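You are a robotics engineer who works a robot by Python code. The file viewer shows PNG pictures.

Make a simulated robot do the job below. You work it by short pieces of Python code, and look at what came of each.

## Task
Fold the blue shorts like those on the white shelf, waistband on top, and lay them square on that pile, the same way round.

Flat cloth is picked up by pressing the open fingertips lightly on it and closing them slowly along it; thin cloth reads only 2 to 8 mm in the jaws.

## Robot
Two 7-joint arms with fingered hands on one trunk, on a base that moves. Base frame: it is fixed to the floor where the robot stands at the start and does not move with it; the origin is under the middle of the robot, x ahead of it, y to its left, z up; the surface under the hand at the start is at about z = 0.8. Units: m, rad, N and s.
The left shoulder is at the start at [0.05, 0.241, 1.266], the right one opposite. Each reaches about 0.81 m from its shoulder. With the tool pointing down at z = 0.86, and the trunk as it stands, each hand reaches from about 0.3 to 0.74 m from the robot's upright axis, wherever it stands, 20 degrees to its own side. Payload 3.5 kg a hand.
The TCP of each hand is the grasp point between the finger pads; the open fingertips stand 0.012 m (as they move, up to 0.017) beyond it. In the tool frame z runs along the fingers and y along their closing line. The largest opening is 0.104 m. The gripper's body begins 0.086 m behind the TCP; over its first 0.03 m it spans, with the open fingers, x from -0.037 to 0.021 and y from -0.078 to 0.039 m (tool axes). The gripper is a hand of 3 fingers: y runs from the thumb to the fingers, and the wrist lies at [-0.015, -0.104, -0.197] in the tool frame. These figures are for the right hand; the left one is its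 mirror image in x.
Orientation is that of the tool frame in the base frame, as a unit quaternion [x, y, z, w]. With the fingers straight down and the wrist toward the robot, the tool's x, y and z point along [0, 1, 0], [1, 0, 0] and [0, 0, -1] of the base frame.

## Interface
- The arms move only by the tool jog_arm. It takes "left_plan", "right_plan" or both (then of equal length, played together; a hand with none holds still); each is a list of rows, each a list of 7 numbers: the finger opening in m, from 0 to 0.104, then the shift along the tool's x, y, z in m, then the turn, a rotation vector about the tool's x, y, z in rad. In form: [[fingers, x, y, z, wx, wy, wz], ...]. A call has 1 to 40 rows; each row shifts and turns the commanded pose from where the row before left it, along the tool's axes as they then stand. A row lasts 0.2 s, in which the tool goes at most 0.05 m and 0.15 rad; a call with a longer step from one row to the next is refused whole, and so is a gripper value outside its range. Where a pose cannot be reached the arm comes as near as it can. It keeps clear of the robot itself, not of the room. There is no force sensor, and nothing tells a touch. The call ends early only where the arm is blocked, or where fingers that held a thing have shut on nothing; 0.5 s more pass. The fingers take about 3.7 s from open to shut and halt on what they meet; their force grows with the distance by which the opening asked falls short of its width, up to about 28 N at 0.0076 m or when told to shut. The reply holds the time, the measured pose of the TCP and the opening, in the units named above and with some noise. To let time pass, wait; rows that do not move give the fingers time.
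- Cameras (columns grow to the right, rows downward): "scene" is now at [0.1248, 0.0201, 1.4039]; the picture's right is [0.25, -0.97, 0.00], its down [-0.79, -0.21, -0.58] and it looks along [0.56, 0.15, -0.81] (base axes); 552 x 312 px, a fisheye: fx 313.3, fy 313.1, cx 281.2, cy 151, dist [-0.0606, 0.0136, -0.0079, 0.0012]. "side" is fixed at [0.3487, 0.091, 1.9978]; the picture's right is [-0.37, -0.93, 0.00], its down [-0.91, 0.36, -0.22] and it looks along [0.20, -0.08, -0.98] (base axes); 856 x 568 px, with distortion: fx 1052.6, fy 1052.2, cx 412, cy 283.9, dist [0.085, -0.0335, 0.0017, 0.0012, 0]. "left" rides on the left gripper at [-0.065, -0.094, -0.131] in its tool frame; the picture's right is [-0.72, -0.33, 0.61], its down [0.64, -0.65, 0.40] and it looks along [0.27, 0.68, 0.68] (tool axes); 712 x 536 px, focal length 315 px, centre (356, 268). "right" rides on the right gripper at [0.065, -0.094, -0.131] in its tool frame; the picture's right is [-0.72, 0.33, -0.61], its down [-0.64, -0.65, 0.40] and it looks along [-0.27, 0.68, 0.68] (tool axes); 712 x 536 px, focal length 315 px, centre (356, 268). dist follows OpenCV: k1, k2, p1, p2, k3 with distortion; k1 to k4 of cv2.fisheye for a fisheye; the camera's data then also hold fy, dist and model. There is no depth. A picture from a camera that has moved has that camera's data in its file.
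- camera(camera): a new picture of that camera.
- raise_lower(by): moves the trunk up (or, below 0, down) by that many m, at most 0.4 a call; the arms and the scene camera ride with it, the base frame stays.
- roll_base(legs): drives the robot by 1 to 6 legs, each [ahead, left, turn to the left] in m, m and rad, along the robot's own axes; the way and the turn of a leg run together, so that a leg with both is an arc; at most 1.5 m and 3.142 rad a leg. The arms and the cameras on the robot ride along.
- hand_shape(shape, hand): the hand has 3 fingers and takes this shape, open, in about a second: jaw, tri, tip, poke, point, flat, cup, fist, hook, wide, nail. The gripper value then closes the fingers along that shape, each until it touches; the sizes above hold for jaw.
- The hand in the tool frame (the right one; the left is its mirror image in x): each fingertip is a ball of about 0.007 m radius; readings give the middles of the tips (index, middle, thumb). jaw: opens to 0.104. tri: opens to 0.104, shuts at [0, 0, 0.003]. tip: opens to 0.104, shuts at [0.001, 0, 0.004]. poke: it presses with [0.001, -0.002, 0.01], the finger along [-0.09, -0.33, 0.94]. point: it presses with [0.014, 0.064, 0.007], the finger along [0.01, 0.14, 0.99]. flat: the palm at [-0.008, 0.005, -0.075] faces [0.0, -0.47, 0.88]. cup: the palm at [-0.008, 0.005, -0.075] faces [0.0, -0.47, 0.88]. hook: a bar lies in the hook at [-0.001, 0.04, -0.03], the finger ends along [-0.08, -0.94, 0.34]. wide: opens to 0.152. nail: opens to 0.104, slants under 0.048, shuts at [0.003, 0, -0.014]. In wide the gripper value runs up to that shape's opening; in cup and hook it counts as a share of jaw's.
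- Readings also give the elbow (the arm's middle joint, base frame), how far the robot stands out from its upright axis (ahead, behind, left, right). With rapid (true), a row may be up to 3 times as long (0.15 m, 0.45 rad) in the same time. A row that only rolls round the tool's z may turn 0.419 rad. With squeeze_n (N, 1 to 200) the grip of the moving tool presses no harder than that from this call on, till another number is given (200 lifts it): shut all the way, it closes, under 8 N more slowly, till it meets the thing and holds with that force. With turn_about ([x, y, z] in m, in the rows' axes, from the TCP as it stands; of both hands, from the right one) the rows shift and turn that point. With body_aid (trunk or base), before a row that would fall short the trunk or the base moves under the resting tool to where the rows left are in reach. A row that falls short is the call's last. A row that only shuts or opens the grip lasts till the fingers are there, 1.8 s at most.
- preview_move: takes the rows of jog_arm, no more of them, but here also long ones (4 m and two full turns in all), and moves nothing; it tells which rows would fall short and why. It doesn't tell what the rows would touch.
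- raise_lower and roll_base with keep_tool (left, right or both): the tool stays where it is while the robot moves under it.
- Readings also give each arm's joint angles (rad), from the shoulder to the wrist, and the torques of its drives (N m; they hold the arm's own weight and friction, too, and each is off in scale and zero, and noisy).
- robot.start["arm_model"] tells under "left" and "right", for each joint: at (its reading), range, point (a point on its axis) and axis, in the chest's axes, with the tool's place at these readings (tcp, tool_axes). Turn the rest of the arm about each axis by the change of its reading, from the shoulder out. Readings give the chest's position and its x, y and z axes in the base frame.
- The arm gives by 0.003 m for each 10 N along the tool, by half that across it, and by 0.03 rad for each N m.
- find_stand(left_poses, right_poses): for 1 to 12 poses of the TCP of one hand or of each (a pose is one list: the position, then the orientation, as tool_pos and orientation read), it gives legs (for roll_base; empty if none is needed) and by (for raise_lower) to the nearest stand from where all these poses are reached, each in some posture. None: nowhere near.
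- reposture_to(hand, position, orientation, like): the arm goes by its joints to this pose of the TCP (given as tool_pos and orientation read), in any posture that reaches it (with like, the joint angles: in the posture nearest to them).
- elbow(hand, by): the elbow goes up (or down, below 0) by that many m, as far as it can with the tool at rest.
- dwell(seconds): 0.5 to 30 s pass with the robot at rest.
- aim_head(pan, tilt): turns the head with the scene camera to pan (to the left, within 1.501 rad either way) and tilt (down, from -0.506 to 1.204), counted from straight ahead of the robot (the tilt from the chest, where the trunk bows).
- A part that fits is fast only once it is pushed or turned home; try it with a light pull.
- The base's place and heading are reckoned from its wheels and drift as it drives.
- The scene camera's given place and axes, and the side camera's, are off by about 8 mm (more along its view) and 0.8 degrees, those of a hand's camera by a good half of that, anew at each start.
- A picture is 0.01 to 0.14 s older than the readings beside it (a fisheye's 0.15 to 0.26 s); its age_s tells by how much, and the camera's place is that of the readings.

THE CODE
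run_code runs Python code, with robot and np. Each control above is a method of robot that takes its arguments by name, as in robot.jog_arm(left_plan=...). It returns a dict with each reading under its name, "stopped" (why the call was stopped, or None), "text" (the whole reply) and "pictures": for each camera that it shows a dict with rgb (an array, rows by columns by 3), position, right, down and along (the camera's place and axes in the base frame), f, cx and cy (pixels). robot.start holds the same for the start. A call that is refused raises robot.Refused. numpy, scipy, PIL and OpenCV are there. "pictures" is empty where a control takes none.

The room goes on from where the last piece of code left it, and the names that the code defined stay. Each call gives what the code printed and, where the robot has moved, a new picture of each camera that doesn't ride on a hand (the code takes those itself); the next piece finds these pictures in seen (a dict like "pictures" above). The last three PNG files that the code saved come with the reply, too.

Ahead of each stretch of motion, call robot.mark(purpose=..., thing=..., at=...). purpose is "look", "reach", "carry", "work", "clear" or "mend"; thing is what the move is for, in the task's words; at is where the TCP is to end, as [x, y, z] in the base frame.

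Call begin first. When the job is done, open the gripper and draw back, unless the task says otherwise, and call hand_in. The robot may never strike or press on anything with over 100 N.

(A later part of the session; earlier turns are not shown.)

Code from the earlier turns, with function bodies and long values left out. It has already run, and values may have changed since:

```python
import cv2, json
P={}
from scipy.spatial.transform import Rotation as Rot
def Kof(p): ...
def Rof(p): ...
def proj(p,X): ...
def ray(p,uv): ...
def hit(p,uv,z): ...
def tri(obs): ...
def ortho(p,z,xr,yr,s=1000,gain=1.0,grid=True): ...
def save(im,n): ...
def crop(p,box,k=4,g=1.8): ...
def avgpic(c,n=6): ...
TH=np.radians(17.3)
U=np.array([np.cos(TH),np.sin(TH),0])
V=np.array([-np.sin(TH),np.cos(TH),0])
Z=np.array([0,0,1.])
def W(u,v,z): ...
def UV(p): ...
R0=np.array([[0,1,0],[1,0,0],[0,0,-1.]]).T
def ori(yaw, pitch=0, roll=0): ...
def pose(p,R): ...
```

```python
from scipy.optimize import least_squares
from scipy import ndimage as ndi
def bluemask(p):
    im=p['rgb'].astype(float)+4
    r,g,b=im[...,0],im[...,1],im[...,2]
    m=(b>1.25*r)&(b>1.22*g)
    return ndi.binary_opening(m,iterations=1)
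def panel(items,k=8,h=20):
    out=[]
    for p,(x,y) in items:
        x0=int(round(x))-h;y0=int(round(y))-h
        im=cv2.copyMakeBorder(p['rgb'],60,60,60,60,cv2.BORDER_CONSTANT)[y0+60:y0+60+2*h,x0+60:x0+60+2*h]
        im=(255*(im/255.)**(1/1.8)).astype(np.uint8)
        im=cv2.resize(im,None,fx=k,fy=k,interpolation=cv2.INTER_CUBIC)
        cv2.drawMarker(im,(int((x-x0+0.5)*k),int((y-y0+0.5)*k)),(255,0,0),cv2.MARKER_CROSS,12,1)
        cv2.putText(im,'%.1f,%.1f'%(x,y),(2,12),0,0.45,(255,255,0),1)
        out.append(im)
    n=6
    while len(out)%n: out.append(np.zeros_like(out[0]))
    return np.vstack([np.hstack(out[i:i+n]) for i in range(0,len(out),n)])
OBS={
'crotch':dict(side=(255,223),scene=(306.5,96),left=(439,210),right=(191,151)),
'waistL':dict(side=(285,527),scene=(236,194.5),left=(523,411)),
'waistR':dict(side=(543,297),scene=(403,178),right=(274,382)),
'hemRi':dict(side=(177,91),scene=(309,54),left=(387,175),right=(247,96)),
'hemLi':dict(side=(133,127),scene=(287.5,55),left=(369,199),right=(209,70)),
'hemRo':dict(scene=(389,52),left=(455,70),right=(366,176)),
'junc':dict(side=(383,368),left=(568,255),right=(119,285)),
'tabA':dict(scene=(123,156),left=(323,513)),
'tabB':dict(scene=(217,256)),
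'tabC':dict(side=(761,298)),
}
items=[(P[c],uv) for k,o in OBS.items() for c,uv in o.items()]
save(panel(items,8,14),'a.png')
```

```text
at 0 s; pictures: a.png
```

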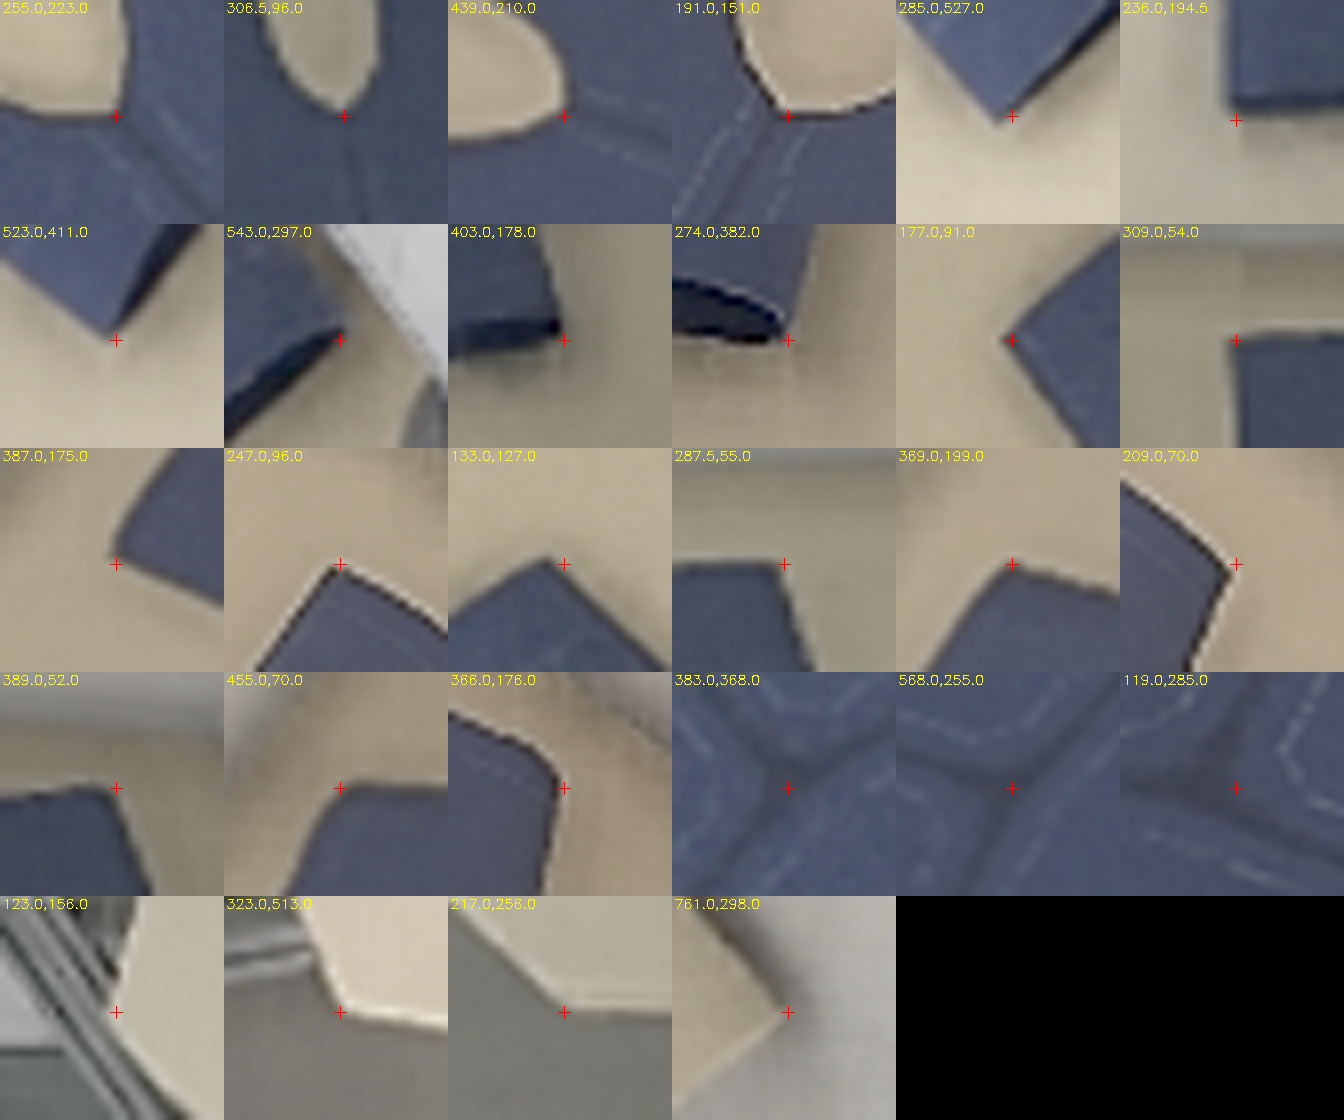

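```python
OBS={
'crotch':dict(side=(255,222.7),scene=(306,95.7),left=(439,210),right=(190.3,151)),
'waistL':dict(side=(283.2,528),scene=(235,193.5),left=(522,411)),
'waistR':dict(side=(543.8,295.7),scene=(402.8,176.8),right=(274,381)),
'hemRi':dict(side=(176,91),scene=(308.2,54),left=(386.3,174),right=(246.3,96)),
'hemLi':dict(side=(131,126),scene=(286.6,54.8),left=(368.5,199),right=(208.6,71)),
'hemRo':dict(scene=(388.3,51.8),left=(455.5,69.5),right=(365.5,174)),
'junc':dict(side=(383,366.5),left=(568,254),right=(116,284.5)),
'tabA':dict(scene=(121.7,156.3),left=(323,513.5)),
}
def adj(p,c):
    q=dict(p); Rm=Rof(p)  # rows: cam axes ; correction in camera frame
    q['position']=p['position']+c[:3]@Rm
    Rn=Rot.from_rotvec(c[3:]).as_matrix()@Rm
    q['right'],q['down'],q['along']=Rn; return q
cams=['side','scene','left','right']; SG=dict(side=1,scene=1,left=.55,right=.55)
names=list(OBS)
X0=np.array([tri([(P[c],uv) for c,uv in OBS[k].items()])[0] for k in names])
def res(x):
    C={c:x[6*i:6*i+6] for i,c in enumerate(cams)}; X=x[24:].reshape(-1,3); r=[]
    for c in cams: r+=list(C[c]/(SG[c]*np.array([.004,.004,.007,.008,.008,.008])))
    for k,Xk in zip(names,X):
        for c,uv in OBS[k].items(): r+=list((proj(adj(P[c],C[c]),Xk)[0]-uv)/0.6)
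    zt=X[-1,2]
    for Xk in X[:-1]: r.append((Xk[2]-zt-0.005)/0.004)
    return np.array(r)
s=least_squares(res,np.r_[np.zeros(24),X0.ravel()])
CAL={c:s.x[6*i:6*i+6] for i,c in enumerate(cams)}
cov=np.linalg.inv(s.jac.T@s.jac); sd=np.sqrt(np.diag(cov))
np.set_printoptions(precision=4,suppress=True,linewidth=160)
print(CAL,s.cost)
for k,Xk,e in zip(names,s.x[24:].reshape(-1,3),sd[24:].reshape(-1,3)): print(k,Xk,UV(Xk),e)
def ortho2(p,z,ur,vr,s=1000,gain=1.6,step=0.05,marks=()):
    us=np.arange(ur[1],ur[0],-1/s); vs=np.arange(vr[1],vr[0],-1/s)
    A,B=np.meshgrid(us,vs,indexing='ij')
    uv=proj(p,A.reshape(-1,1)*U+B.reshape(-1,1)*V+z*Z); uv=np.nan_to_num(uv,nan=-100).astype(np.float32)
    im=cv2.remap(np.ascontiguousarray(p['rgb']),uv[:,0].reshape(A.shape),uv[:,1].reshape(A.shape),cv2.INTER_CUBIC)
    im=(255*(im/255.)**(1/gain)).astype(np.uint8)
    for x in np.arange(np.ceil(ur[0]/step)*step,ur[1],step):
        r=int(round((ur[1]-x)*s)); cv2.putText(im,'%.2f'%x,(2,r+4),0,0.4,(255,255,0),1)
        for y in np.arange(np.ceil(vr[0]/step)*step,vr[1],step):
            c=int(round((vr[1]-y)*s)); cv2.drawMarker(im,(c,r),(255,255,0),cv2.MARKER_CROSS,5,1)
    for y in np.arange(np.ceil(vr[0]/step)*step,vr[1],step):
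        c=int(round((vr[1]-y)*s)); cv2.putText(im,'%.2f'%y,(c-16,12),0,0.4,(255,255,0),1)
    for m in marks: cv2.drawMarker(im,(int((vr[1]-m[1])*s),int((ur[1]-m[0])*s)),(255,0,0),cv2.MARKER_TILTED_CROSS,9,1)
    return im
PA={c:adj(P[c],CAL[c]) for c in cams}
save(ortho2(PA['side'],0.8,(0.25,1.05),(-0.55,0.35),1200),'a.png')
save(ortho2(PA['left'],0.8,(0.25,1.05),(-0.55,0.35),1200),'b.png')
save(ortho2(PA['scene'],0.8,(0.25,1.05),(-0.55,0.85),1100),'c.png')
```

```text
{'side': array([ 0.0024, -0.0016,  0.0004, -0.0057, -0.0136,  0.0022]), 'scene': array([-0.0022,  0.0005, -0.0119,  0.003 ,  0.0049, -0.0082]), 'left': array([ 0.0019, -0.0006,  0.0046,  0.003 , -0.0011,  0.0043]), 'right': array([-0.0007, -0.0015, -0.0037, -0.0027, -0.0009, -0.0057])} 11.7516616561875
crotch [0.7372 0.115  0.7987] [ 0.7381 -0.1094  0.7987] [0.0048 0.0023 0.0054]
waistL [0.3965 0.2041 0.8046] [0.4392 0.077  0.8046] [0.0026 0.0024 0.0061]
waistR [ 0.5295 -0.1663  0.8059] [ 0.4561 -0.3162  0.8059] [0.0033 0.0029 0.0059]
hemRi [0.9258 0.1459 0.8033] [ 0.9273 -0.136   0.8033] [0.0065 0.0027 0.0056]
hemLi [0.903  0.2106 0.8029] [ 0.9248 -0.0675  0.8029] [0.0063 0.0029 0.0056]
hemRo [ 1.0255 -0.1186  0.8057] [ 0.9438 -0.4182  0.8057] [0.0094 0.0035 0.0064]
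junc [0.5214 0.0369 0.8026] [ 0.5088 -0.1198  0.8026] [0.0031 0.002  0.0054]
tabA [0.4157 0.5434 0.7985] [0.5584 0.3952 0.7985] [0.003  0.0058 0.0055]
at 0 s; pictures: a.png, b.png, c.png
```

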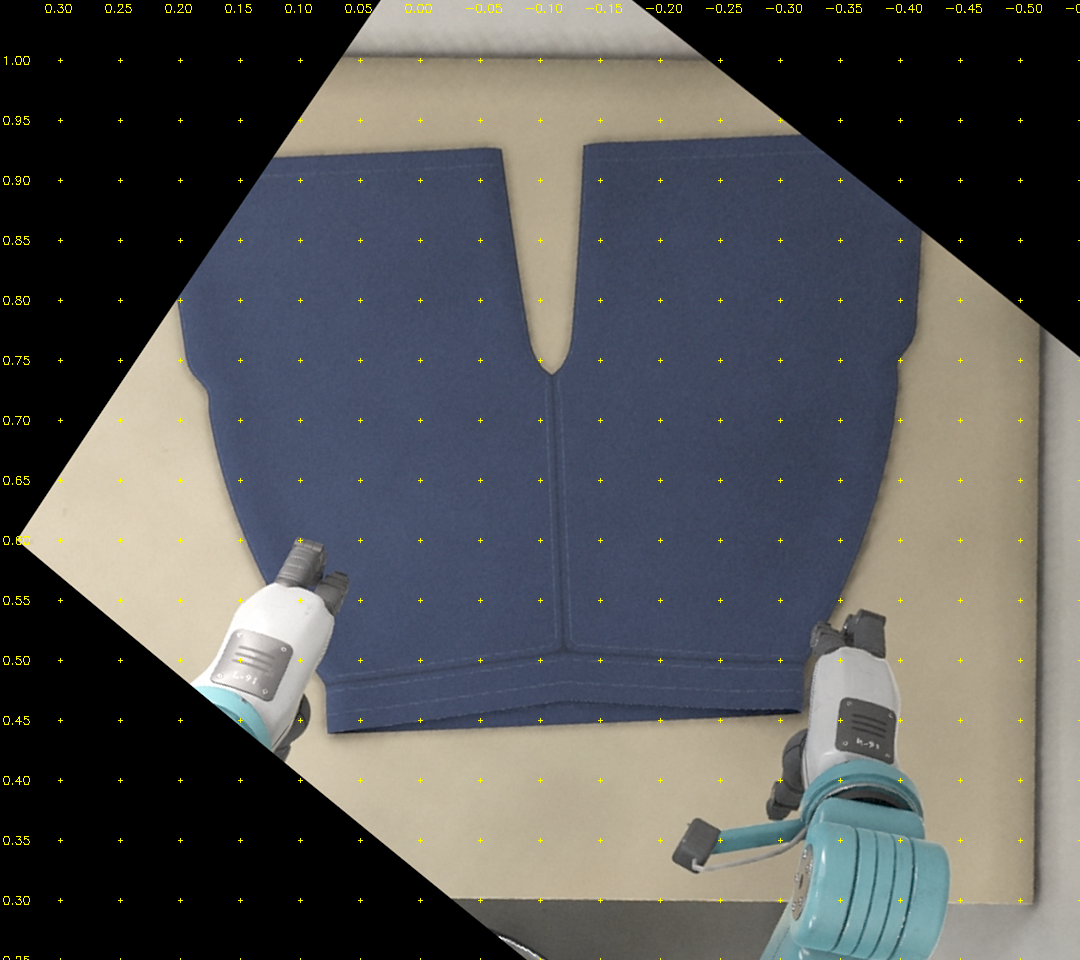

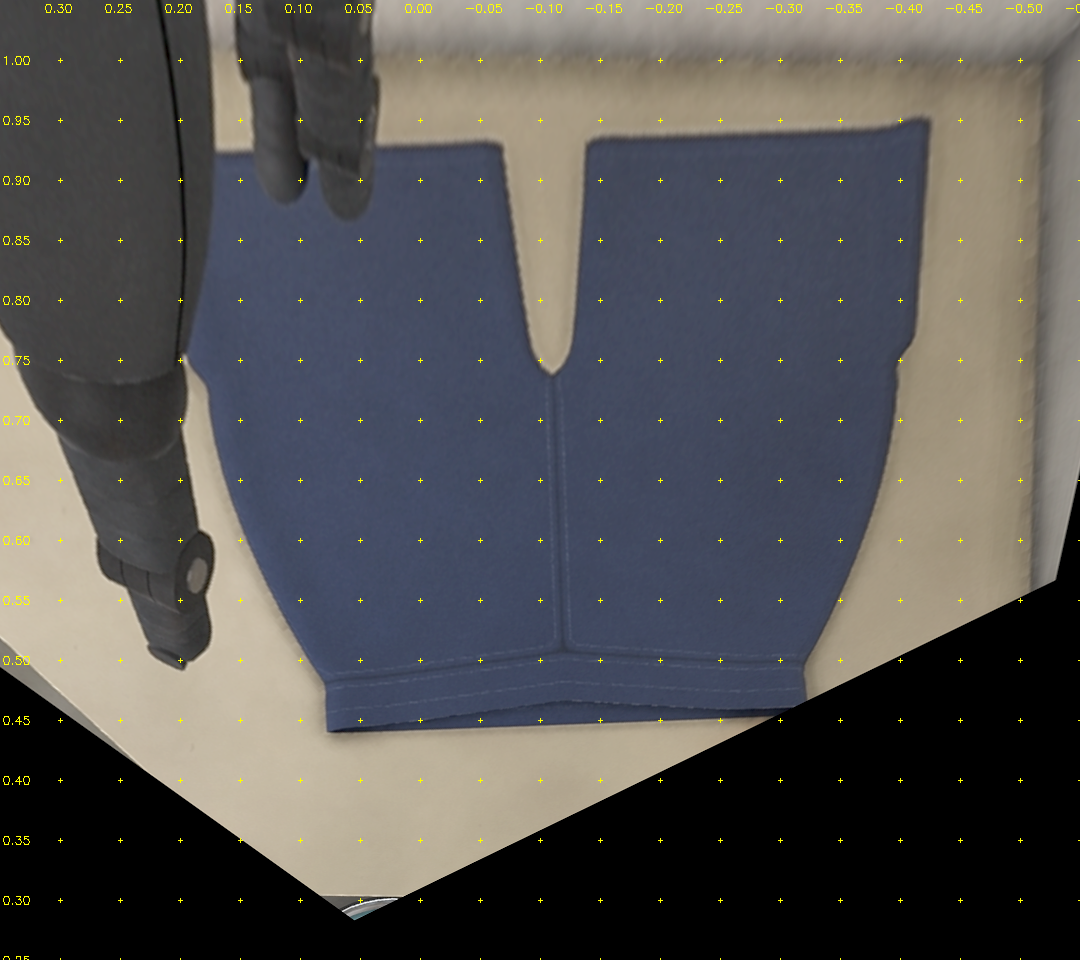

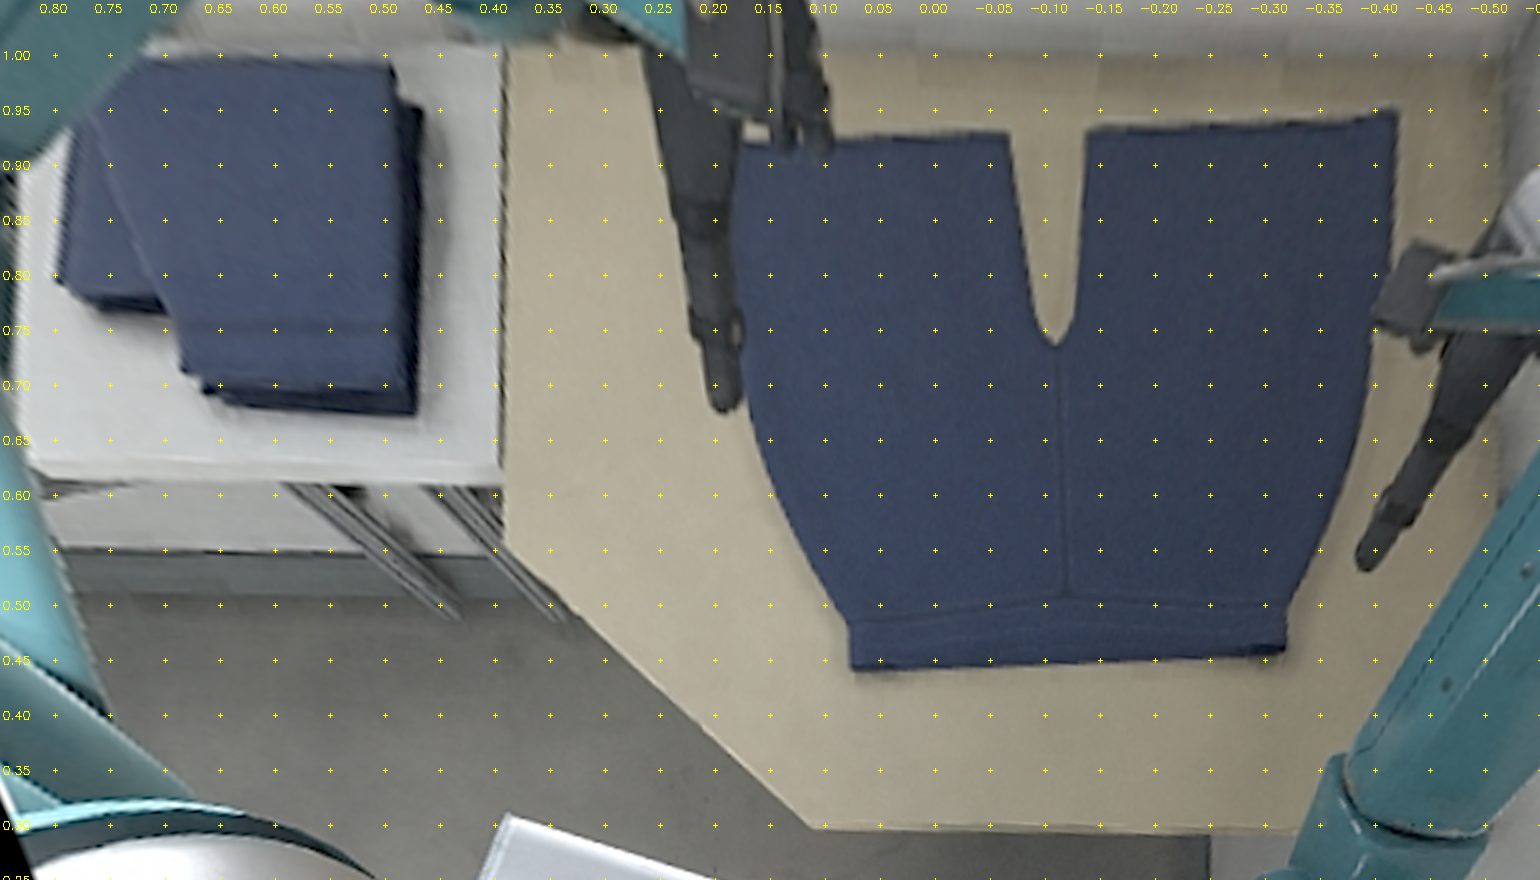

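```python
AM=robot.start['arm_model']
def rodr(a,t):
    K=np.array([[0,-a[2],a[1]],[a[2],0,-a[0]],[-a[1],a[0],0]]); return np.eye(3)+np.sin(t)*K+(1-np.cos(t))*K@K
ARM={}
for h in ('left','right'):
    m=AM[h]; ax=np.array(m['axis']); ax/=np.linalg.norm(ax,axis=1,keepdims=True)
    ARM[h]=dict(at=np.array(m['at']),ax=ax,pt=np.array(m['point']),tcp=np.array(m['tcp']),R=Rot.from_matrix(np.array(m['tool_axes']).T).as_matrix(),rng=np.array(m['range']))
def fk(h,q):
    a=ARM[h]; R=np.eye(3); t=np.zeros(3); pts=[];axs=[]
    for i in range(7):
        p=R@a['pt'][i]+t; ax=R@a['ax'][i]; pts.append(p); axs.append(ax)
        Ri=rodr(ax,q[i]-a['at'][i]); R=Ri@R; t=Ri@(t-p)+p
    return R@a['tcp']+t,R@a['R'],np.array(pts),np.array(axs)
def ik(h,p,R,q0,it=60,mg=0.08):
    a=ARM[h]; q=np.array(q0,float); lo=a['rng'][:,0]+mg; hi=a['rng'][:,1]-mg
    for i in range(it):
        pp,RR,pts,axs=fk(h,q)
        e=np.r_[p-pp,0.3*Rot.from_matrix(R@RR.T).as_rotvec()]
        if np.linalg.norm(e)<3e-4: break
        J=np.vstack([np.cross(axs,pp-pts).T,0.3*axs.T])
        act=np.ones(7)
        for k in range(2):
            Ja=J*act; dq=Ja.T@np.linalg.solve(Ja@Ja.T+1e-3*np.eye(6),e)
            act[((q<=lo+1e-6)&(dq<0))|((q>=hi-1e-6)&(dq>0))]=0
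        dq*=min(1,0.4/max(1e-9,np.abs(dq).max()))
        q=np.clip(q+dq,lo,hi)
    return q,np.linalg.norm(e),pts
CH0=np.array(robot.start['chest position']); CA0=np.array(robot.start['chest axes']).T
def chest(ub,vb,psi,by=0):
    Rz=Rot.from_euler('z',TH+np.radians(psi)).as_matrix()
    return W(ub,vb,0)+Rz@(CH0+[0,0,by]),Rz@CA0
def reach(h,ch,p,R,q0=None):
    c,A=ch; q,e,pts=ik(h,A.T@(p-c),A.T@R.as_matrix(),ARM[h]['at'] if q0 is None else q0)
    return q,e,UV(pts@A.T+c)
def hand(yaw,lean=0,side=0):
    # yaw of thumb->fingers in the table frame; lean: about the closing line, tips toward tool +x ; side: about tool x, tips toward tool +y
    return Rot.from_euler('z',TH+np.radians(yaw))*Rot.from_matrix(R0)*Rot.from_euler('y',np.radians(lean))*Rot.from_euler('x',-np.radians(side))
for by in (-0.1,-0.2):
 for st in [(0.15,-0.1,-30),(0.15,-0.1,-45),(0.17,-0.12,-35),(0.17,-0.12,-50)]:
  ch=chest(*st,by)
  for yaw,lean in ((-90,0),(-90,25),(-70,0),(-70,20),(-50,0),(-50,20)):
    q,e,pts=reach('left',ch,W(0.915,-0.40,0.81),hand(yaw,lean))
    q2,e2,pts2=reach('right',ch,W(0.48,-0.30,0.81),hand(yaw,0))
    print(by,st,yaw,lean,'L %.3f'%e,np.round(q,2),'R %.3f'%e2,np.round(q2,2),np.round(pts2[3],2))
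```

```text
-0.1 (0.15, -0.1, -30) -90 0 L 0.144 [ 1.36 -0.   -1.15  0.11  1.77 -0.86 -1.22] R 0.040 [ 0.21 -0.32 -0.73  1.7  -0.87 -1.93  1.44] [ 0.18 -0.26  0.89]
-0.1 (0.15, -0.1, -30) -90 25 L 0.087 [ 1.34 -0.11 -1.3   0.11  1.82 -0.55 -1.44] R 0.040 [ 0.21 -0.32 -0.73  1.7  -0.87 -1.93  1.44] [ 0.18 -0.26  0.89]
-0.1 (0.15, -0.1, -30) -70 0 L 0.122 [ 1.35 -0.02 -1.33  0.11  1.79 -0.69 -0.83] R 0.000 [ 0.22 -0.32 -0.76  1.78 -0.83 -1.91  1.13] [ 0.18 -0.26  0.89]
-0.1 (0.15, -0.1, -30) -70 20 L 0.085 [ 1.35 -0.19 -1.53  0.11  1.71 -0.49 -0.84] R 0.000 [ 0.22 -0.32 -0.76  1.78 -0.83 -1.91  1.13] [ 0.18 -0.26  0.89]
-0.1 (0.15, -0.1, -30) -50 0 L 0.106 [ 1.36 -0.04 -1.66  0.11  1.82 -0.57 -0.28] R 0.000 [ 0.1  -0.31 -0.69  1.93 -0.78 -1.68  0.75] [ 0.15 -0.25  0.88]
-0.1 (0.15, -0.1, -30) -50 20 L 0.091 [ 1.35 -0.18 -2.02  0.11  1.65 -0.51 -0.06] R 0.000 [ 0.1  -0.31 -0.69  1.93 -0.78 -1.68  0.75] [ 0.15 -0.25  0.88]
-0.1 (0.15, -0.1, -45) -90 0 L 0.087 [ 1.27  0.47 -1.14  0.51  1.71 -0.86 -1.  ] R 0.047 [ 0.42 -0.32 -1.02  1.49 -0.55 -1.93  1.59] [ 0.17 -0.3   0.91]
-0.1 (0.15, -0.1, -45) -90 25 L 0.029 [ 1.31  0.26 -1.07  0.2   1.54 -0.6  -1.29] R 0.047 [ 0.42 -0.32 -1.02  1.49 -0.55 -1.93  1.59] [ 0.17 -0.3   0.91]
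-0.1 (0.15, -0.1, -45) -70 0 L 0.060 [ 1.4   0.17 -1.01  0.11  1.62 -0.76 -0.98] R 0.004 [ 0.46 -0.32 -1.06  1.56 -0.5  -1.93  1.32] [ 0.18 -0.3   0.91]
-0.1 (0.15, -0.1, -45) -70 20 L 0.028 [ 1.32  0.22 -1.07  0.2   1.15 -0.57 -0.64] R 0.004 [ 0.46 -0.32 -1.06  1.56 -0.5  -1.93  1.32] [ 0.18 -0.3   0.91]
-0.1 (0.15, -0.1, -45) -50 0 L 0.043 [ 1.36  0.19 -1.08  0.11  1.33 -0.63 -0.35] R 0.000 [ 0.28 -0.32 -0.93  1.71 -0.58 -1.7   0.86] [ 0.15 -0.27  0.9 ]
-0.1 (0.15, -0.1, -45) -50 20 L 0.032 [ 1.35  0.12 -1.26  0.11  0.89 -0.59  0.01] R 0.000 [ 0.28 -0.32 -0.93  1.71 -0.58 -1.7   0.86] [ 0.15 -0.27  0.9 ]
-0.1 (0.17, -0.12, -35) -90 0 L 0.101 [ 1.36  0.1  -1.14  0.11  1.78 -0.91 -1.24] R 0.046 [ 0.16 -0.32 -0.86  1.72 -0.87 -1.93  1.47] [ 0.17 -0.27  0.89]
-0.1 (0.17, -0.12, -35) -90 25 L 0.043 [ 1.31  0.13 -1.22  0.29  1.55 -0.57 -1.2 ] R 0.046 [ 0.16 -0.32 -0.86  1.72 -0.87 -1.93  1.47] [ 0.17 -0.27  0.89]
-0.1 (0.17, -0.12, -35) -70 0 L 0.074 [ 1.37  0.04 -1.18  0.11  1.71 -0.74 -0.91] R 0.003 [ 0.21 -0.32 -0.9   1.77 -0.81 -1.93  1.18] [ 0.18 -0.28  0.89]
-0.1 (0.17, -0.12, -35) -70 20 L 0.041 [ 1.35 -0.   -1.28  0.11  1.34 -0.53 -0.68] R 0.003 [ 0.21 -0.32 -0.9   1.77 -0.81 -1.93  1.18] [ 0.18 -0.28  0.89]
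-0.1 (0.17, -0.12, -35) -50 0 L 0.055 [ 1.38 -0.04 -1.19  0.11  1.44 -0.61 -0.42] R 0.000 [ 0.06 -0.32 -0.82  1.91 -0.79 -1.69  0.78] [ 0.15 -0.26  0.89]
-0.1 (0.17, -0.12, -35) -50 20 L 0.045 [ 1.36 -0.09 -1.42  0.11  1.02 -0.56 -0.02] R 0.000 [ 0.06 -0.32 -0.82  1.91 -0.79 -1.69  0.78] [ 0.15 -0.26  0.89]
-0.1 (0.17, -0.12, -50) -90 0 L 0.086 [ 1.28  0.49 -0.95  0.31  1.65 -0.97 -1.15] R 0.055 [ 0.36 -0.32 -1.12  1.55 -0.57 -1.93  1.59] [ 0.17 -0.3   0.9 ]
-0.1 (0.17, -0.12, -50) -90 25 L 0.000 [ 1.21  0.57 -1.15  0.62  1.42 -0.62 -0.96] R 0.055 [ 0.36 -0.32 -1.12  1.55 -0.57 -1.93  1.59] [ 0.17 -0.3   0.9 ]
-0.1 (0.17, -0.12, -50) -70 0 L 0.020 [ 1.31  0.41 -0.92  0.2   1.48 -0.82 -0.83] R 0.012 [ 0.43 -0.32 -1.18  1.59 -0.47 -1.93  1.36] [ 0.18 -0.32  0.91]
-0.1 (0.17, -0.12, -50) -70 20 L 0.000 [ 1.21  0.52 -1.11  0.64  1.01 -0.69 -0.32] R 0.012 [ 0.43 -0.32 -1.18  1.59 -0.47 -1.93  1.36] [ 0.18 -0.32  0.91]
-0.1 (0.17, -0.12, -50) -50 0 L 0.002 [ 1.31  0.36 -0.91  0.2   1.18 -0.72 -0.31] R 0.000 [ 0.27 -0.32 -1.06  1.72 -0.56 -1.73  0.9 ] [ 0.15 -0.29  0.89]
-0.1 (0.17, -0.12, -50) -50 20 L 0.000 [ 1.23  0.42 -1.11  0.59  0.65 -0.81  0.22] R 0.000 [ 0.27 -0.32 -1.06  1.72 -0.56 -1.73  0.9 ] [ 0.15 -0.29  0.89]
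-0.2 (0.15, -0.1, -30) -90 0 L 0.127 [ 1.51  0.   -1.11  0.11  1.67 -0.99 -1.13] R 0.095 [ 0.17 -0.32 -0.74  1.98 -0.99 -1.93  1.23] [ 0.17 -0.26  0.79]
-0.2 (0.15, -0.1, -30) -90 25 L 0.066 [ 1.52 -0.15 -1.17  0.11  1.65 -0.69 -1.38] R 0.095 [ 0.17 -0.32 -0.74  1.98 -0.99 -1.93  1.23] [ 0.17 -0.26  0.79]
-0.2 (0.15, -0.1, -30) -70 0 L 0.104 [ 1.5  -0.02 -1.24  0.11  1.65 -0.83 -0.74] R 0.056 [ 0.22 -0.32 -0.77  2.02 -0.9  -1.93  0.95] [ 0.18 -0.26  0.79]
-0.2 (0.15, -0.1, -30) -70 20 L 0.067 [ 1.52 -0.19 -1.34  0.11  1.48 -0.64 -0.79] R 0.056 [ 0.22 -0.32 -0.77  2.02 -0.9  -1.93  0.95] [ 0.18 -0.26  0.79]
-0.2 (0.15, -0.1, -30) -50 0 L 0.087 [ 1.51 -0.06 -1.46  0.11  1.6  -0.73 -0.25] R 0.024 [ 0.26 -0.32 -0.75  2.09 -0.76 -1.93  0.65] [ 0.19 -0.27  0.79]
-0.2 (0.15, -0.1, -30) -50 20 L 0.073 [ 1.51 -0.19 -1.65  0.11  1.34 -0.67 -0.12] R 0.024 [ 0.26 -0.32 -0.75  2.09 -0.76 -1.93  0.65] [ 0.19 -0.27  0.79]
-0.2 (0.15, -0.1, -45) -90 0 L 0.071 [ 1.42  0.47 -1.07  0.51  1.6  -1.04 -0.92] R 0.102 [ 0.32 -0.32 -0.95  1.8  -0.75 -1.93  1.33] [ 0.16 -0.28  0.8 ]
-0.2 (0.15, -0.1, -45) -90 25 L 0.011 [ 1.48  0.27 -1.    0.2   1.39 -0.79 -1.19] R 0.102 [ 0.32 -0.32 -0.95  1.8  -0.75 -1.93  1.33] [ 0.16 -0.28  0.8 ]
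-0.2 (0.15, -0.1, -45) -70 0 L 0.044 [ 1.54  0.22 -0.94  0.11  1.43 -0.91 -0.83] R 0.061 [ 0.4  -0.32 -0.97  1.83 -0.63 -1.93  1.08] [ 0.17 -0.29  0.81]
-0.2 (0.15, -0.1, -45) -70 20 L 0.011 [ 1.49  0.22 -1.01  0.2   1.09 -0.77 -0.63] R 0.061 [ 0.4  -0.32 -0.97  1.83 -0.63 -1.93  1.08] [ 0.17 -0.29  0.81]
-0.2 (0.15, -0.1, -45) -50 0 L 0.026 [ 1.49  0.26 -0.92  0.2   1.08 -0.85 -0.24] R 0.025 [ 0.46 -0.32 -0.96  1.88 -0.47 -1.93  0.82] [ 0.18 -0.31  0.81]
-0.2 (0.15, -0.1, -45) -50 20 L 0.014 [ 1.49  0.16 -1.07  0.2   0.76 -0.81 -0.06] R 0.025 [ 0.46 -0.32 -0.96  1.88 -0.47 -1.93  0.82] [ 0.18 -0.31  0.81]
-0.2 (0.17, -0.12, -35) -90 0 L 0.085 [ 1.52  0.11 -1.09  0.11  1.67 -1.06 -1.14] R 0.100 [ 0.1  -0.32 -0.88  2.   -1.02 -1.93  1.25] [ 0.16 -0.26  0.79]
-0.2 (0.17, -0.12, -35) -90 25 L 0.022 [ 1.48  0.09 -1.07  0.2   1.41 -0.76 -1.18] R 0.100 [ 0.1  -0.32 -0.88  2.   -1.02 -1.93  1.25] [ 0.16 -0.26  0.79]
-0.2 (0.17, -0.12, -35) -70 0 L 0.055 [ 1.56 -0.   -1.    0.11  1.49 -0.89 -0.87] R 0.061 [ 0.16 -0.32 -0.9   2.03 -0.91 -1.93  0.98] [ 0.17 -0.27  0.79]
-0.2 (0.17, -0.12, -35) -70 20 L 0.022 [ 1.49  0.04 -1.07  0.2   1.1  -0.75 -0.61] R 0.061 [ 0.16 -0.32 -0.9   2.03 -0.91 -1.93  0.98] [ 0.17 -0.27  0.79]
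-0.2 (0.17, -0.12, -35) -50 0 L 0.038 [ 1.53  0.02 -1.04  0.11  1.2  -0.8  -0.3 ] R 0.029 [ 0.22 -0.32 -0.88  2.09 -0.76 -1.93  0.7 ] [ 0.19 -0.28  0.79]
-0.2 (0.17, -0.12, -35) -50 20 L 0.026 [ 1.5  -0.03 -1.14  0.19  0.78 -0.79 -0.04] R 0.029 [ 0.22 -0.32 -0.88  2.09 -0.76 -1.93  0.7 ] [ 0.19 -0.28  0.79]
-0.2 (0.17, -0.12, -50) -90 0 L 0.032 [ 1.45  0.49 -0.9   0.29  1.52 -1.15 -1.07] R 0.107 [ 0.23 -0.32 -1.06  1.86 -0.79 -1.93  1.32] [ 0.14 -0.28  0.79]
-0.2 (0.17, -0.12, -50) -90 25 L 0.000 [ 1.3   0.69 -1.05  0.89  1.24 -0.86 -0.74] R 0.107 [ 0.23 -0.32 -1.06  1.86 -0.79 -1.93  1.32] [ 0.14 -0.28  0.79]
-0.2 (0.17, -0.12, -50) -70 0 L 0.005 [ 1.48  0.42 -0.88  0.2   1.35 -1.01 -0.74] R 0.068 [ 0.34 -0.32 -1.09  1.87 -0.64 -1.93  1.09] [ 0.16 -0.3   0.8 ]
-0.2 (0.17, -0.12, -50) -70 20 L 0.000 [ 1.31  0.63 -1.04  0.89  0.95 -0.94 -0.23] R 0.068 [ 0.34 -0.32 -1.09  1.87 -0.64 -1.93  1.09] [ 0.16 -0.3   0.8 ]
-0.2 (0.17, -0.12, -50) -50 0 L 0.000 [ 1.34  0.56 -0.92  0.67  1.03 -1.    0.  ] R 0.032 [ 0.43 -0.32 -1.08  1.9  -0.45 -1.93  0.86] [ 0.18 -0.32  0.81]
-0.2 (0.17, -0.12, -50) -50 20 L 0.000 [ 1.34  0.55 -1.07  0.86  0.67 -1.08  0.22] R 0.032 [ 0.43 -0.32 -1.08  1.9  -0.45 -1.93  0.86] [ 0.18 -0.32  0.81]
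at 0 s; pictures: none, as the robot has not moved
```

```python
rng=np.random.default_rng(0)
def sols(h,ch,p,R,n=14):
    out=[]; a=ARM[h]
    for k in range(n):
        q0=a['at']+ (0 if k==0 else rng.normal(0,0.6,7)); q0=np.clip(q0,a['rng'][:,0]+.1,a['rng'][:,1]-.1)
        q,e,pts=reach(h,ch,p,R,q0)
        if e<1e-3: out.append((min((q-a['rng'][:,0]).min(),(a['rng'][:,1]-q).min()),q,pts))
    return out
for by in (0,-0.05,-0.1):
 for st in [(0.17,-0.12,-50),(0.17,-0.12,-60),(0.18,-0.13,-45)]:
  ch=chest(*st,by); print('---',by,st)
  for yaw,lean in ((-90,25),(-75,20),(-60,15)):
    s_=sols('left',ch,W(0.905,-0.39,0.81),hand(yaw,lean),4)
    if s_: b=max(s_,key=lambda t:t[0]); print(' L',yaw,lean,np.round(b[1],2),np.round(b[2][3],2))
  for yaw,lean in ((-90,0),(-70,0),(0,0),(45,0),(70,0),(90,0)):
    s_=[t for t in sols('right',ch,W(0.485,-0.295,0.81),hand(yaw,lean),10) if t[2][3][1]>-0.43]
    if s_: b=max(s_,key=lambda t:t[0]); print(' R',yaw,lean,np.round(b[1],2),np.round(b[2][3],2),np.round(b[2][5],2))
```

```text
--- 0 (0.17, -0.12, -50)
 R -70 0 [ 0.45 -0.32 -1.29  1.26 -0.38 -1.7   1.59] [ 0.18 -0.32  1.01] [ 0.43 -0.2   1.01]
 R 0 0 [ 0.59  0.06 -1.31  1.6   0.19 -1.1   0.52] [ 0.12 -0.42  1.  ] [ 0.38 -0.31  1.01]
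 R 45 0 [ 0.59 -0.02 -1.06  1.38  0.82 -1.14 -0.69] [ 0.14 -0.41  1.01] [ 0.42 -0.38  1.01]
 R 70 0 [ 0.77 -0.1  -1.15  1.12  1.17 -1.23 -1.17] [ 0.19 -0.43  1.04] [ 0.46 -0.4   1.01]
 R 90 0 [ 0.83 -0.26 -1.09  0.83  1.2  -1.43 -1.59] [ 0.23 -0.4   1.07] [ 0.5  -0.4   1.01]
--- 0 (0.17, -0.12, -60)
 L -90 25 [ 0.92  0.77 -1.1   0.7   1.55 -0.39 -1.01] [ 0.66 -0.1   1.12]
 L -75 20 [ 0.98  0.77 -1.23  0.72  1.21 -0.41 -0.34] [ 0.66 -0.11  1.13]
 L -60 15 [ 0.97  0.72 -1.13  0.71  0.93 -0.52  0.08] [ 0.66 -0.12  1.12]
 R 0 0 [ 0.44 -0.14 -1.17  1.45  0.17 -1.08  0.18] [ 0.1  -0.35  0.99] [ 0.38 -0.31  1.01]
 R 45 0 [ 0.82 -0.14 -1.38  1.17  1.09 -0.97 -0.71] [ 0.15 -0.42  1.05] [ 0.42 -0.38  1.01]
 R 70 0 [ 0.85 -0.32 -1.26  0.83  1.27 -1.21 -1.34] [ 0.19 -0.39  1.07] [ 0.46 -0.4   1.01]
--- 0 (0.18, -0.13, -45)
 R -70 0 [ 0.98 -0.25 -1.87  1.37  0.43 -1.77  2.23] [ 0.27 -0.42  1.08] [ 0.44 -0.2   1.01]
 R 0 0 [ 0.25 -0.   -0.97  1.71  0.   -1.17  0.22] [ 0.11 -0.36  0.97] [ 0.38 -0.31  1.01]
 R 45 0 [ 0.36 -0.06 -0.78  1.53  0.6  -1.29 -0.79] [ 0.14 -0.38  0.98] [ 0.42 -0.38  1.01]
 R 70 0 [ 0.55 -0.08 -0.87  1.31  0.89 -1.4  -1.17] [ 0.18 -0.41  1.01] [ 0.46 -0.4   1.01]
 R 90 0 [ 0.64 -0.19 -0.83  1.08  0.93 -1.57 -1.53] [ 0.22 -0.4   1.03] [ 0.5  -0.4   1.01]
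--- -0.05 (0.17, -0.12, -50)
 L -90 25 [ 1.26  0.55 -1.65  0.55  1.97 -0.41 -1.1 ] [ 0.65 -0.11  1.11]
 L -75 20 [ 1.15  0.5  -1.16  0.55  1.2  -0.55 -0.54] [ 0.64 -0.12  1.09]
 L -60 15 [ 1.09  0.4  -0.74  0.5   0.71 -0.68 -0.24] [ 0.62 -0.13  1.08]
 R -70 0 [ 0.5  -0.32 -1.29  1.41 -0.35 -1.86  1.54] [ 0.19 -0.33  0.97] [ 0.43 -0.2   1.01]
 R 0 0 [ 0.58  0.03 -1.22  1.74  0.21 -1.27  0.46] [ 0.13 -0.42  0.95] [ 0.38 -0.31  1.01]
 R 45 0 [ 0.52 -0.09 -0.88  1.52  0.7  -1.37 -0.7 ] [ 0.15 -0.39  0.95] [ 0.42 -0.38  1.01]
 R 70 0 [ 0.63 -0.19 -0.84  1.28  0.89 -1.53 -1.16] [ 0.19 -0.39  0.98] [ 0.46 -0.4   1.01]
 R 90 0 [ 0.79 -0.25 -0.93  1.04  1.06 -1.61 -1.48] [ 0.22 -0.4   1.01] [ 0.5  -0.4   1.01]
--- -0.05 (0.17, -0.12, -60)
 L -90 25 [ 1.07  0.93 -1.36  0.95  1.46 -0.4  -0.67] [ 0.68 -0.08  1.11]
 L -75 20 [ 1.06  0.9  -1.28  0.96  1.1  -0.51 -0.14] [ 0.68 -0.09  1.1 ]
 L -60 15 [ 0.98  0.84 -1.06  0.94  0.85 -0.68  0.17] [ 0.67 -0.1   1.09]
 R 0 0 [ 0.79 -0.07 -1.47  1.6   0.38 -1.15  0.55] [ 0.13 -0.43  0.99] [ 0.38 -0.31  1.01]
 R 45 0 [ 0.8  -0.13 -1.26  1.33  1.01 -1.14 -0.62] [ 0.15 -0.42  1.  ] [ 0.42 -0.38  1.01]
 R 70 0 [ 0.78 -0.32 -1.06  1.03  1.07 -1.42 -1.23] [ 0.18 -0.39  1.01] [ 0.46 -0.4   1.01]
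--- -0.05 (0.18, -0.13, -45)
 L -90 25 [ 1.18  0.39 -1.22  0.43  1.59 -0.53 -1.15] [ 0.63 -0.12  1.09]
 L -75 20 [ 1.35  0.36 -1.96  0.43  1.99 -0.38 -0.65] [ 0.64 -0.13  1.12]
 L -60 15 [ 1.24  0.29 -1.34  0.33  1.21 -0.55 -0.24] [ 0.62 -0.15  1.1 ]
 R -70 0 [ 0.43 -0.27 -1.24  1.51 -0.43 -1.92  1.53] [ 0.19 -0.33  0.95] [ 0.44 -0.2   1.01]
 R 0 0 [ 0.42  0.06 -1.1   1.85  0.1  -1.33  0.4 ] [ 0.13 -0.41  0.93] [ 0.38 -0.31  1.01]
 R 45 0 [ 0.35 -0.11 -0.71  1.67  0.55 -1.47 -0.76] [ 0.15 -0.37  0.93] [ 0.42 -0.38  1.01]
 R 70 0 [ 0.55 -0.1  -0.8   1.46  0.86 -1.56 -1.08] [ 0.19 -0.41  0.96] [ 0.46 -0.4   1.01]
 R 90 0 [ 0.69 -0.15 -0.88  1.25  1.02 -1.65 -1.38] [ 0.22 -0.42  0.98] [ 0.5  -0.4   1.01]
--- -0.1 (0.17, -0.12, -50)
 L -90 25 [ 1.38  0.68 -1.7   0.8   1.72 -0.45 -0.79] [ 0.67 -0.08  1.09]
 L -75 20 [ 1.17  0.61 -1.12  0.79  1.07 -0.69 -0.37] [ 0.66 -0.09  1.06]
 L -60 15 [ 1.36  0.6  -1.58  0.76  1.18 -0.63  0.12] [ 0.66 -0.1   1.09]
 R 0 0 [ 0.6  -0.   -1.15  1.85  0.24 -1.43  0.43] [ 0.14 -0.42  0.91] [ 0.38 -0.31  1.01]
 R 45 0 [ 0.56 -0.12 -0.85  1.63  0.71 -1.51 -0.62] [ 0.16 -0.39  0.91] [ 0.42 -0.38  1.01]
 R 70 0 [ 0.65 -0.22 -0.78  1.4   0.87 -1.67 -1.08] [ 0.19 -0.39  0.93] [ 0.46 -0.4   1.01]
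 R 90 0 [ 0.9  -0.2  -1.02  1.17  1.23 -1.63 -1.32] [ 0.22 -0.43  0.98] [ 0.5  -0.4   1.01]
--- -0.1 (0.17, -0.12, -60)
 L -90 25 [ 0.69  0.75 -0.3   1.11  0.9  -0.89 -0.82] [ 0.65 -0.07  1.  ]
 L -75 20 [ 0.81  0.85 -0.62  1.11  0.85 -0.84 -0.31] [ 0.67 -0.07  1.02]
 L -60 15 [ 1.19  0.96 -1.35  1.1   0.96 -0.71  0.29] [ 0.69 -0.08  1.08]
 R 0 0 [ 0.62 -0.14 -1.21  1.7   0.29 -1.38  0.32] [ 0.13 -0.39  0.92] [ 0.38 -0.31  1.01]
 R 45 0 [ 0.7  -0.21 -1.03  1.45  0.84 -1.4  -0.65] [ 0.15 -0.39  0.94] [ 0.42 -0.38  1.01]
 R 70 0 [ 0.96 -0.25 -1.22  1.17  1.29 -1.38 -1.06] [ 0.19 -0.43  0.99] [ 0.46 -0.4   1.01]
--- -0.1 (0.18, -0.13, -45)
 L -90 25 [ 1.21  0.54 -1.21  0.74  1.35 -0.62 -0.84] [ 0.66 -0.08  1.06]
 L -75 20 [ 1.12  0.44 -0.84  0.73  0.87 -0.78 -0.49] [ 0.64 -0.1   1.04]
 L -60 15 [ 1.15  0.4  -0.87  0.69  0.73 -0.82 -0.12] [ 0.64 -0.11  1.04]
 R 0 0 [ 0.46  0.02 -1.06  1.96  0.13 -1.5   0.38] [ 0.15 -0.41  0.89] [ 0.38 -0.31  1.01]
 R 45 0 [ 0.55  0.01 -0.88  1.78  0.73 -1.48 -0.49] [ 0.17 -0.43  0.9 ] [ 0.42 -0.38  1.01]
 R 70 0 [ 0.62 -0.09 -0.82  1.57  0.93 -1.64 -0.95] [ 0.2  -0.42  0.92] [ 0.46 -0.4   1.01]
 R 90 0 [ 0.68 -0.2  -0.76  1.37  0.96 -1.82 -1.31] [ 0.23 -0.41  0.94] [ 0.5  -0.4   1.01]
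at 0 s; pictures: none, as the robot has not moved
```

```python
import time
def stand_of(r,base=(0.0005,-0.0038,-0.001)):
    if r.get('legs') is None: return None
    x,y,h=base
    for a,l,t in r['legs']:
        x+=a*np.cos(h)-l*np.sin(h); y+=a*np.sin(h)+l*np.cos(h); h+=t
    q=UV(np.array([x,y,0])); return np.round([q[0],q[1],np.degrees(h-TH),r['by']],3)
def rf(st,x,y,z):
    c,s=np.cos(np.radians(st[2])),np.sin(np.radians(st[2])); return W(st[0]+c*x-s*y,st[1]+s*x+c*y,z)
t0=time.time()
for psi in (-47,-92,-2):
  for ub in (-0.3,0.1):
    for vb in (-0.15,-0.25,-0.35,-0.45):
        st=(ub,vb,psi)
        kw=dict(left_poses=[pose(rf(st,0.62,0.3,0.85),hand(psi)),pose(rf(st,0.25,0.62,0.85),hand(psi+60))],right_poses=[pose(rf(st,0.62,-0.3,0.85),hand(psi)),pose(rf(st,0.25,-0.62,0.85),hand(psi-60))])
        r=robot.find_stand(**kw); print(st,stand_of(r))
print(time.time()-t0)
kw=dict(left_poses=[pose(W(0.91,-0.39,0.81),hand(-85,22))],right_poses=[pose(W(0.485,-0.29,0.81),hand(75))])
print(stand_of(robot.find_stand(**kw)))
save(crop(P['scene'],(180,260,270,312),10,1.8),'a.png')
```

```text
(-0.3, -0.15, -47) [ -0.139  -0.196 -32.369   0.   ]
(-0.3, -0.25, -47) [ -0.305  -0.223 -32.369  -0.3  ]
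(-0.3, -0.35, -47) [ -0.305  -0.223 -47.38   -0.3  ]
(-0.3, -0.45, -47) None
(0.1, -0.15, -47) [  0.192  -0.142 -32.369  -0.1  ]
(0.1, -0.25, -47) [  0.098  -0.192 -47.38   -0.2  ]
(0.1, -0.35, -47) [  0.098  -0.192 -47.38   -0.2  ]
(0.1, -0.45, -47) None
(-0.3, -0.15, -92) [ -0.305  -0.223 -77.346  -0.1  ]
(-0.3, -0.25, -92) [ -0.305  -0.223 -77.346  -0.2  ]
(-0.3, -0.35, -92) None
(-0.3, -0.45, -92) None
(0.1, -0.15, -92) [  0.026  -0.169 -77.346  -0.2  ]
(0.1, -0.25, -92) [  0.004  -0.241 -77.346  -0.2  ]
(0.1, -0.35, -92) None
(0.1, -0.45, -92) None
(-0.3, -0.15, -2) [ -0.023  -0.075 -17.357   0.   ]
(-0.3, -0.25, -2) [ -0.045  -0.147 -17.357   0.   ]
(-0.3, -0.35, -2) [  0.004  -0.241 -17.357   0.   ]
(-0.3, -0.45, -2) None
(0.1, -0.15, -2) [  0.214  -0.071 -17.357  -0.1  ]
(0.1, -0.25, -2) [  0.192  -0.142 -17.357  -0.1  ]
(0.1, -0.35, -2) [ 0.004 -0.241 -2.346 -0.3  ]
(0.1, -0.45, -2) None
3.3535566329956055
[  0.169  -0.214 -47.38   -0.1  ]
at 0 s; pictures: scene, side, a.png
```

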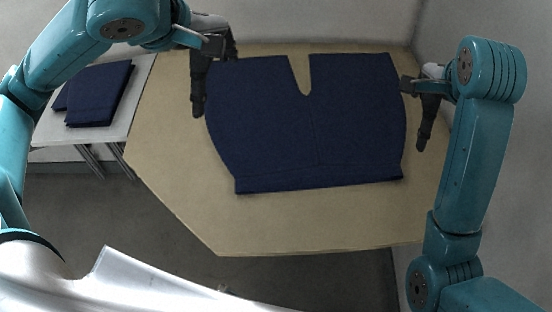

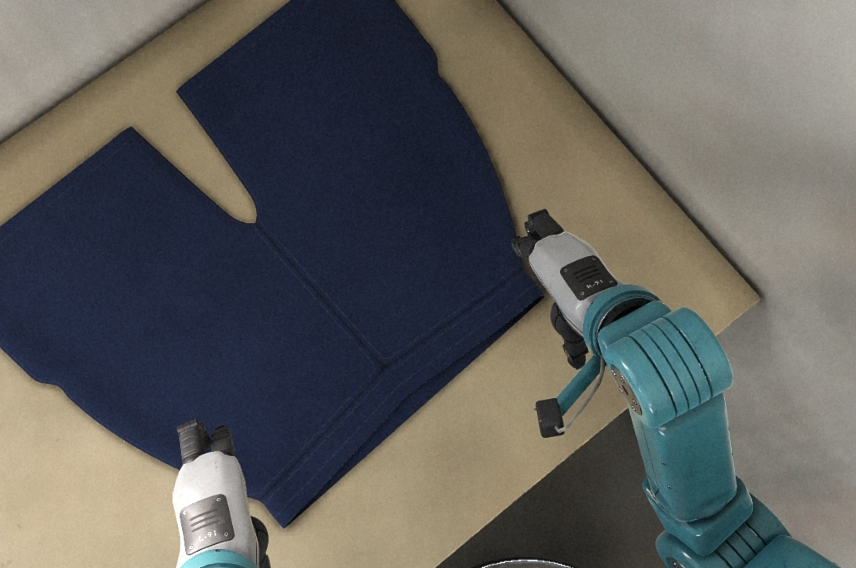

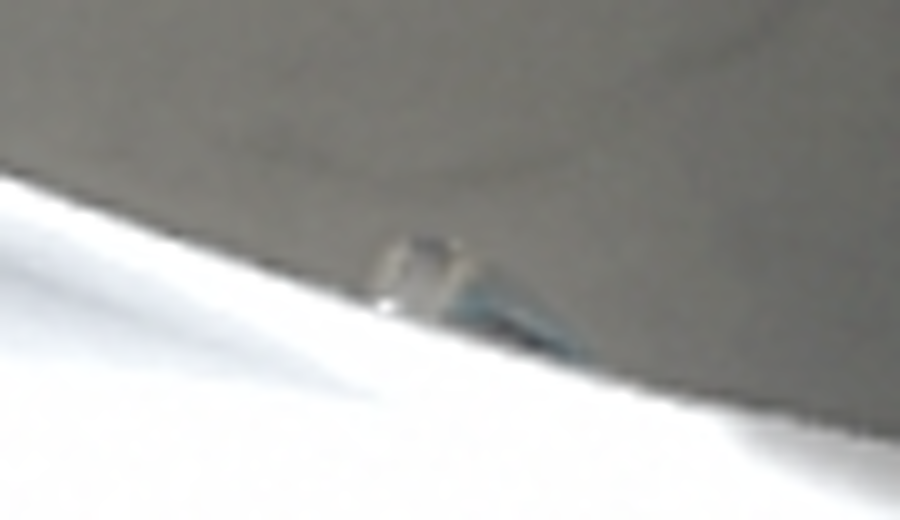

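```python
from scipy.spatial.transform import Slerp
S=dict(robot.start)
def upd(r,show=True):
    for k,v in r.items():
        if k not in('pictures',): S[k]=v
    if show:
        print('t',r.get('t'),'stopped',r.get('stopped'))
        for h in('left','right'):
            print(' ',h,'uvz',UV(S[h+'_tool_pos']),'w',S[h+'_grip_width'],'elb',np.round(UV(S[h+'_elbow']),3),'q',np.round(S[h+'_joint angles'],2),'tq',S[h+'_joint torques'])
    return r
def cur(h): return np.array(S[h+'_tool_pos'],float),Rot.from_quat(S[h+'_orientation'])
def stand():
    x,y,hd=S['robot x, y, heading']; q=UV(np.array([x,y,0])); return q[0],q[1],np.degrees(hd-TH)
def chest_now(): return np.array(S['chest position']),Rot.from_matrix(np.array(S['chest axes']).T).as_matrix()
def seg(a,b,n,ease=False):
    # a,b: (pos,Rot,opening)
    ts=np.arange(1,n+1)/n
    if ease: ts=0.5*ts+0.5*(0.5-0.5*np.cos(np.pi*ts))
    sl=Slerp([0,1],Rot.concatenate([a[1],b[1]]))
    return [(a[0]+(b[0]-a[0])*t,sl(t),b[2] if a[2] is None else a[2]+(b[2]-a[2])*t) for t in ts]
def rows(start,pts):
    p,R=start[:2]; out=[]
    for p2,R2,g in pts:
        out.append([float(np.clip(g,0,0.104))]+[float(x) for x in R.inv().apply(p2-p)]+[float(x) for x in (R.inv()*R2).as_rotvec()]); p,R=p2,R2
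    return out
def nrows(a,b,v=0.035,w=0.11): return int(max(1,np.ceil(np.linalg.norm(b[0]-a[0])/v),np.ceil((a[1].inv()*b[1]).magnitude()/w)))
def plans(L=None,R=None):
    kw={}
    if L: kw['left_plan']=rows(cur('left'),L)
    if R: kw['right_plan']=rows(cur('right'),R)
    return kw
def prev(L=None,R=None): r=robot.preview_move(**plans(L,R)); print(r['text']); return r
def go(L=None,R=None,show=True,**k):
    r=upd(robot.jog_arm(**plans(L,R),**k),show)
    for h,pl in(('left',L),('right',R)):
        if pl and show: print('  err',h,np.round(1000*UV(cur(h)[0]-pl[-1][0]),1),'mm',round(np.degrees((cur(h)[1].inv()*pl[-1][1]).magnitude()),2),'deg')
    return r
robot.mark(purpose='reach',thing='blue shorts',at=[0.41,0.2,1.04])
r=upd(robot.raise_lower(by=-0.08)); print(r['text'])
```

```text
t 1.5 stopped None
  left uvz [0.4507 0.0728 1.0409] w 0.1036 elb [0.388 0.348 1.082] q [ 1.13  0.82 -0.66  2.49  0.96 -2.    1.16] tq [9.06, 2.65, 4.86, -0.09, -0.65, 0.4, -0.01]
  right uvz [ 0.4265 -0.2512  0.9741] w 0.1036 elb [ 0.17  -0.211  0.94 ] q [ 0.61 -0.28 -0.25  2.14 -0.35 -2.01  0.05] tq [10.12, -4.4, -1.37, 3.09, 0.03, 0.66, 0.06]
t: 1.5
left_tool_pos: [0.4087, 0.2035, 1.0409]
left_orientation: [0.707, 0.707, 0.001, 0.001]
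left_grip_width: 0.1036
left_shape: jaw
left_fingertips: [[-0.0062, 0.0576, 0.0033], [0.0112, 0.0589, 0.0035], [0.0, -0.0594, 0.0018]]
left_joint angles: [1.127, 0.815, -0.661, 2.492, 0.962, -2.002, 1.164]
left_joint torques: [9.06, 2.65, 4.86, -0.09, -0.65, 0.4, -0.01]
left_elbow: [0.267, 0.448, 1.082]
right_tool_pos: [0.4819, -0.113, 0.9741]
right_orientation: [0.707, 0.707, -0.004, -0.001]
right_grip_width: 0.1036
right_shape: jaw
right_fingertips: [[0.0063, 0.0587, 0.0024], [-0.0106, 0.0593, 0.0039], [0.0001, -0.0597, 0.0013]]
right_joint angles: [0.609, -0.278, -0.246, 2.143, -0.346, -2.014, 0.051]
right_joint torques: [10.12, -4.4, -1.37, 3.09, 0.03, 0.66, 0.06]
right_elbow: [0.225, -0.151, 0.94]
trunk travel left (down, up): [-0.282, 0.472]
robot x, y, heading: [0.0005, -0.0038, -0.001]
stands out: [0.56, 0.24, 0.52, 0.31]
chest position: [0.0507, 0.0, 1.1875]
chest axes: [[0.9899, 0.0, -0.142], [0.0, 1.0, 0.0], [0.142, 0.0, 0.9899]]
head pan, tilt: [0.258, 0.953]
at 2 s; pictures: scene, side
```

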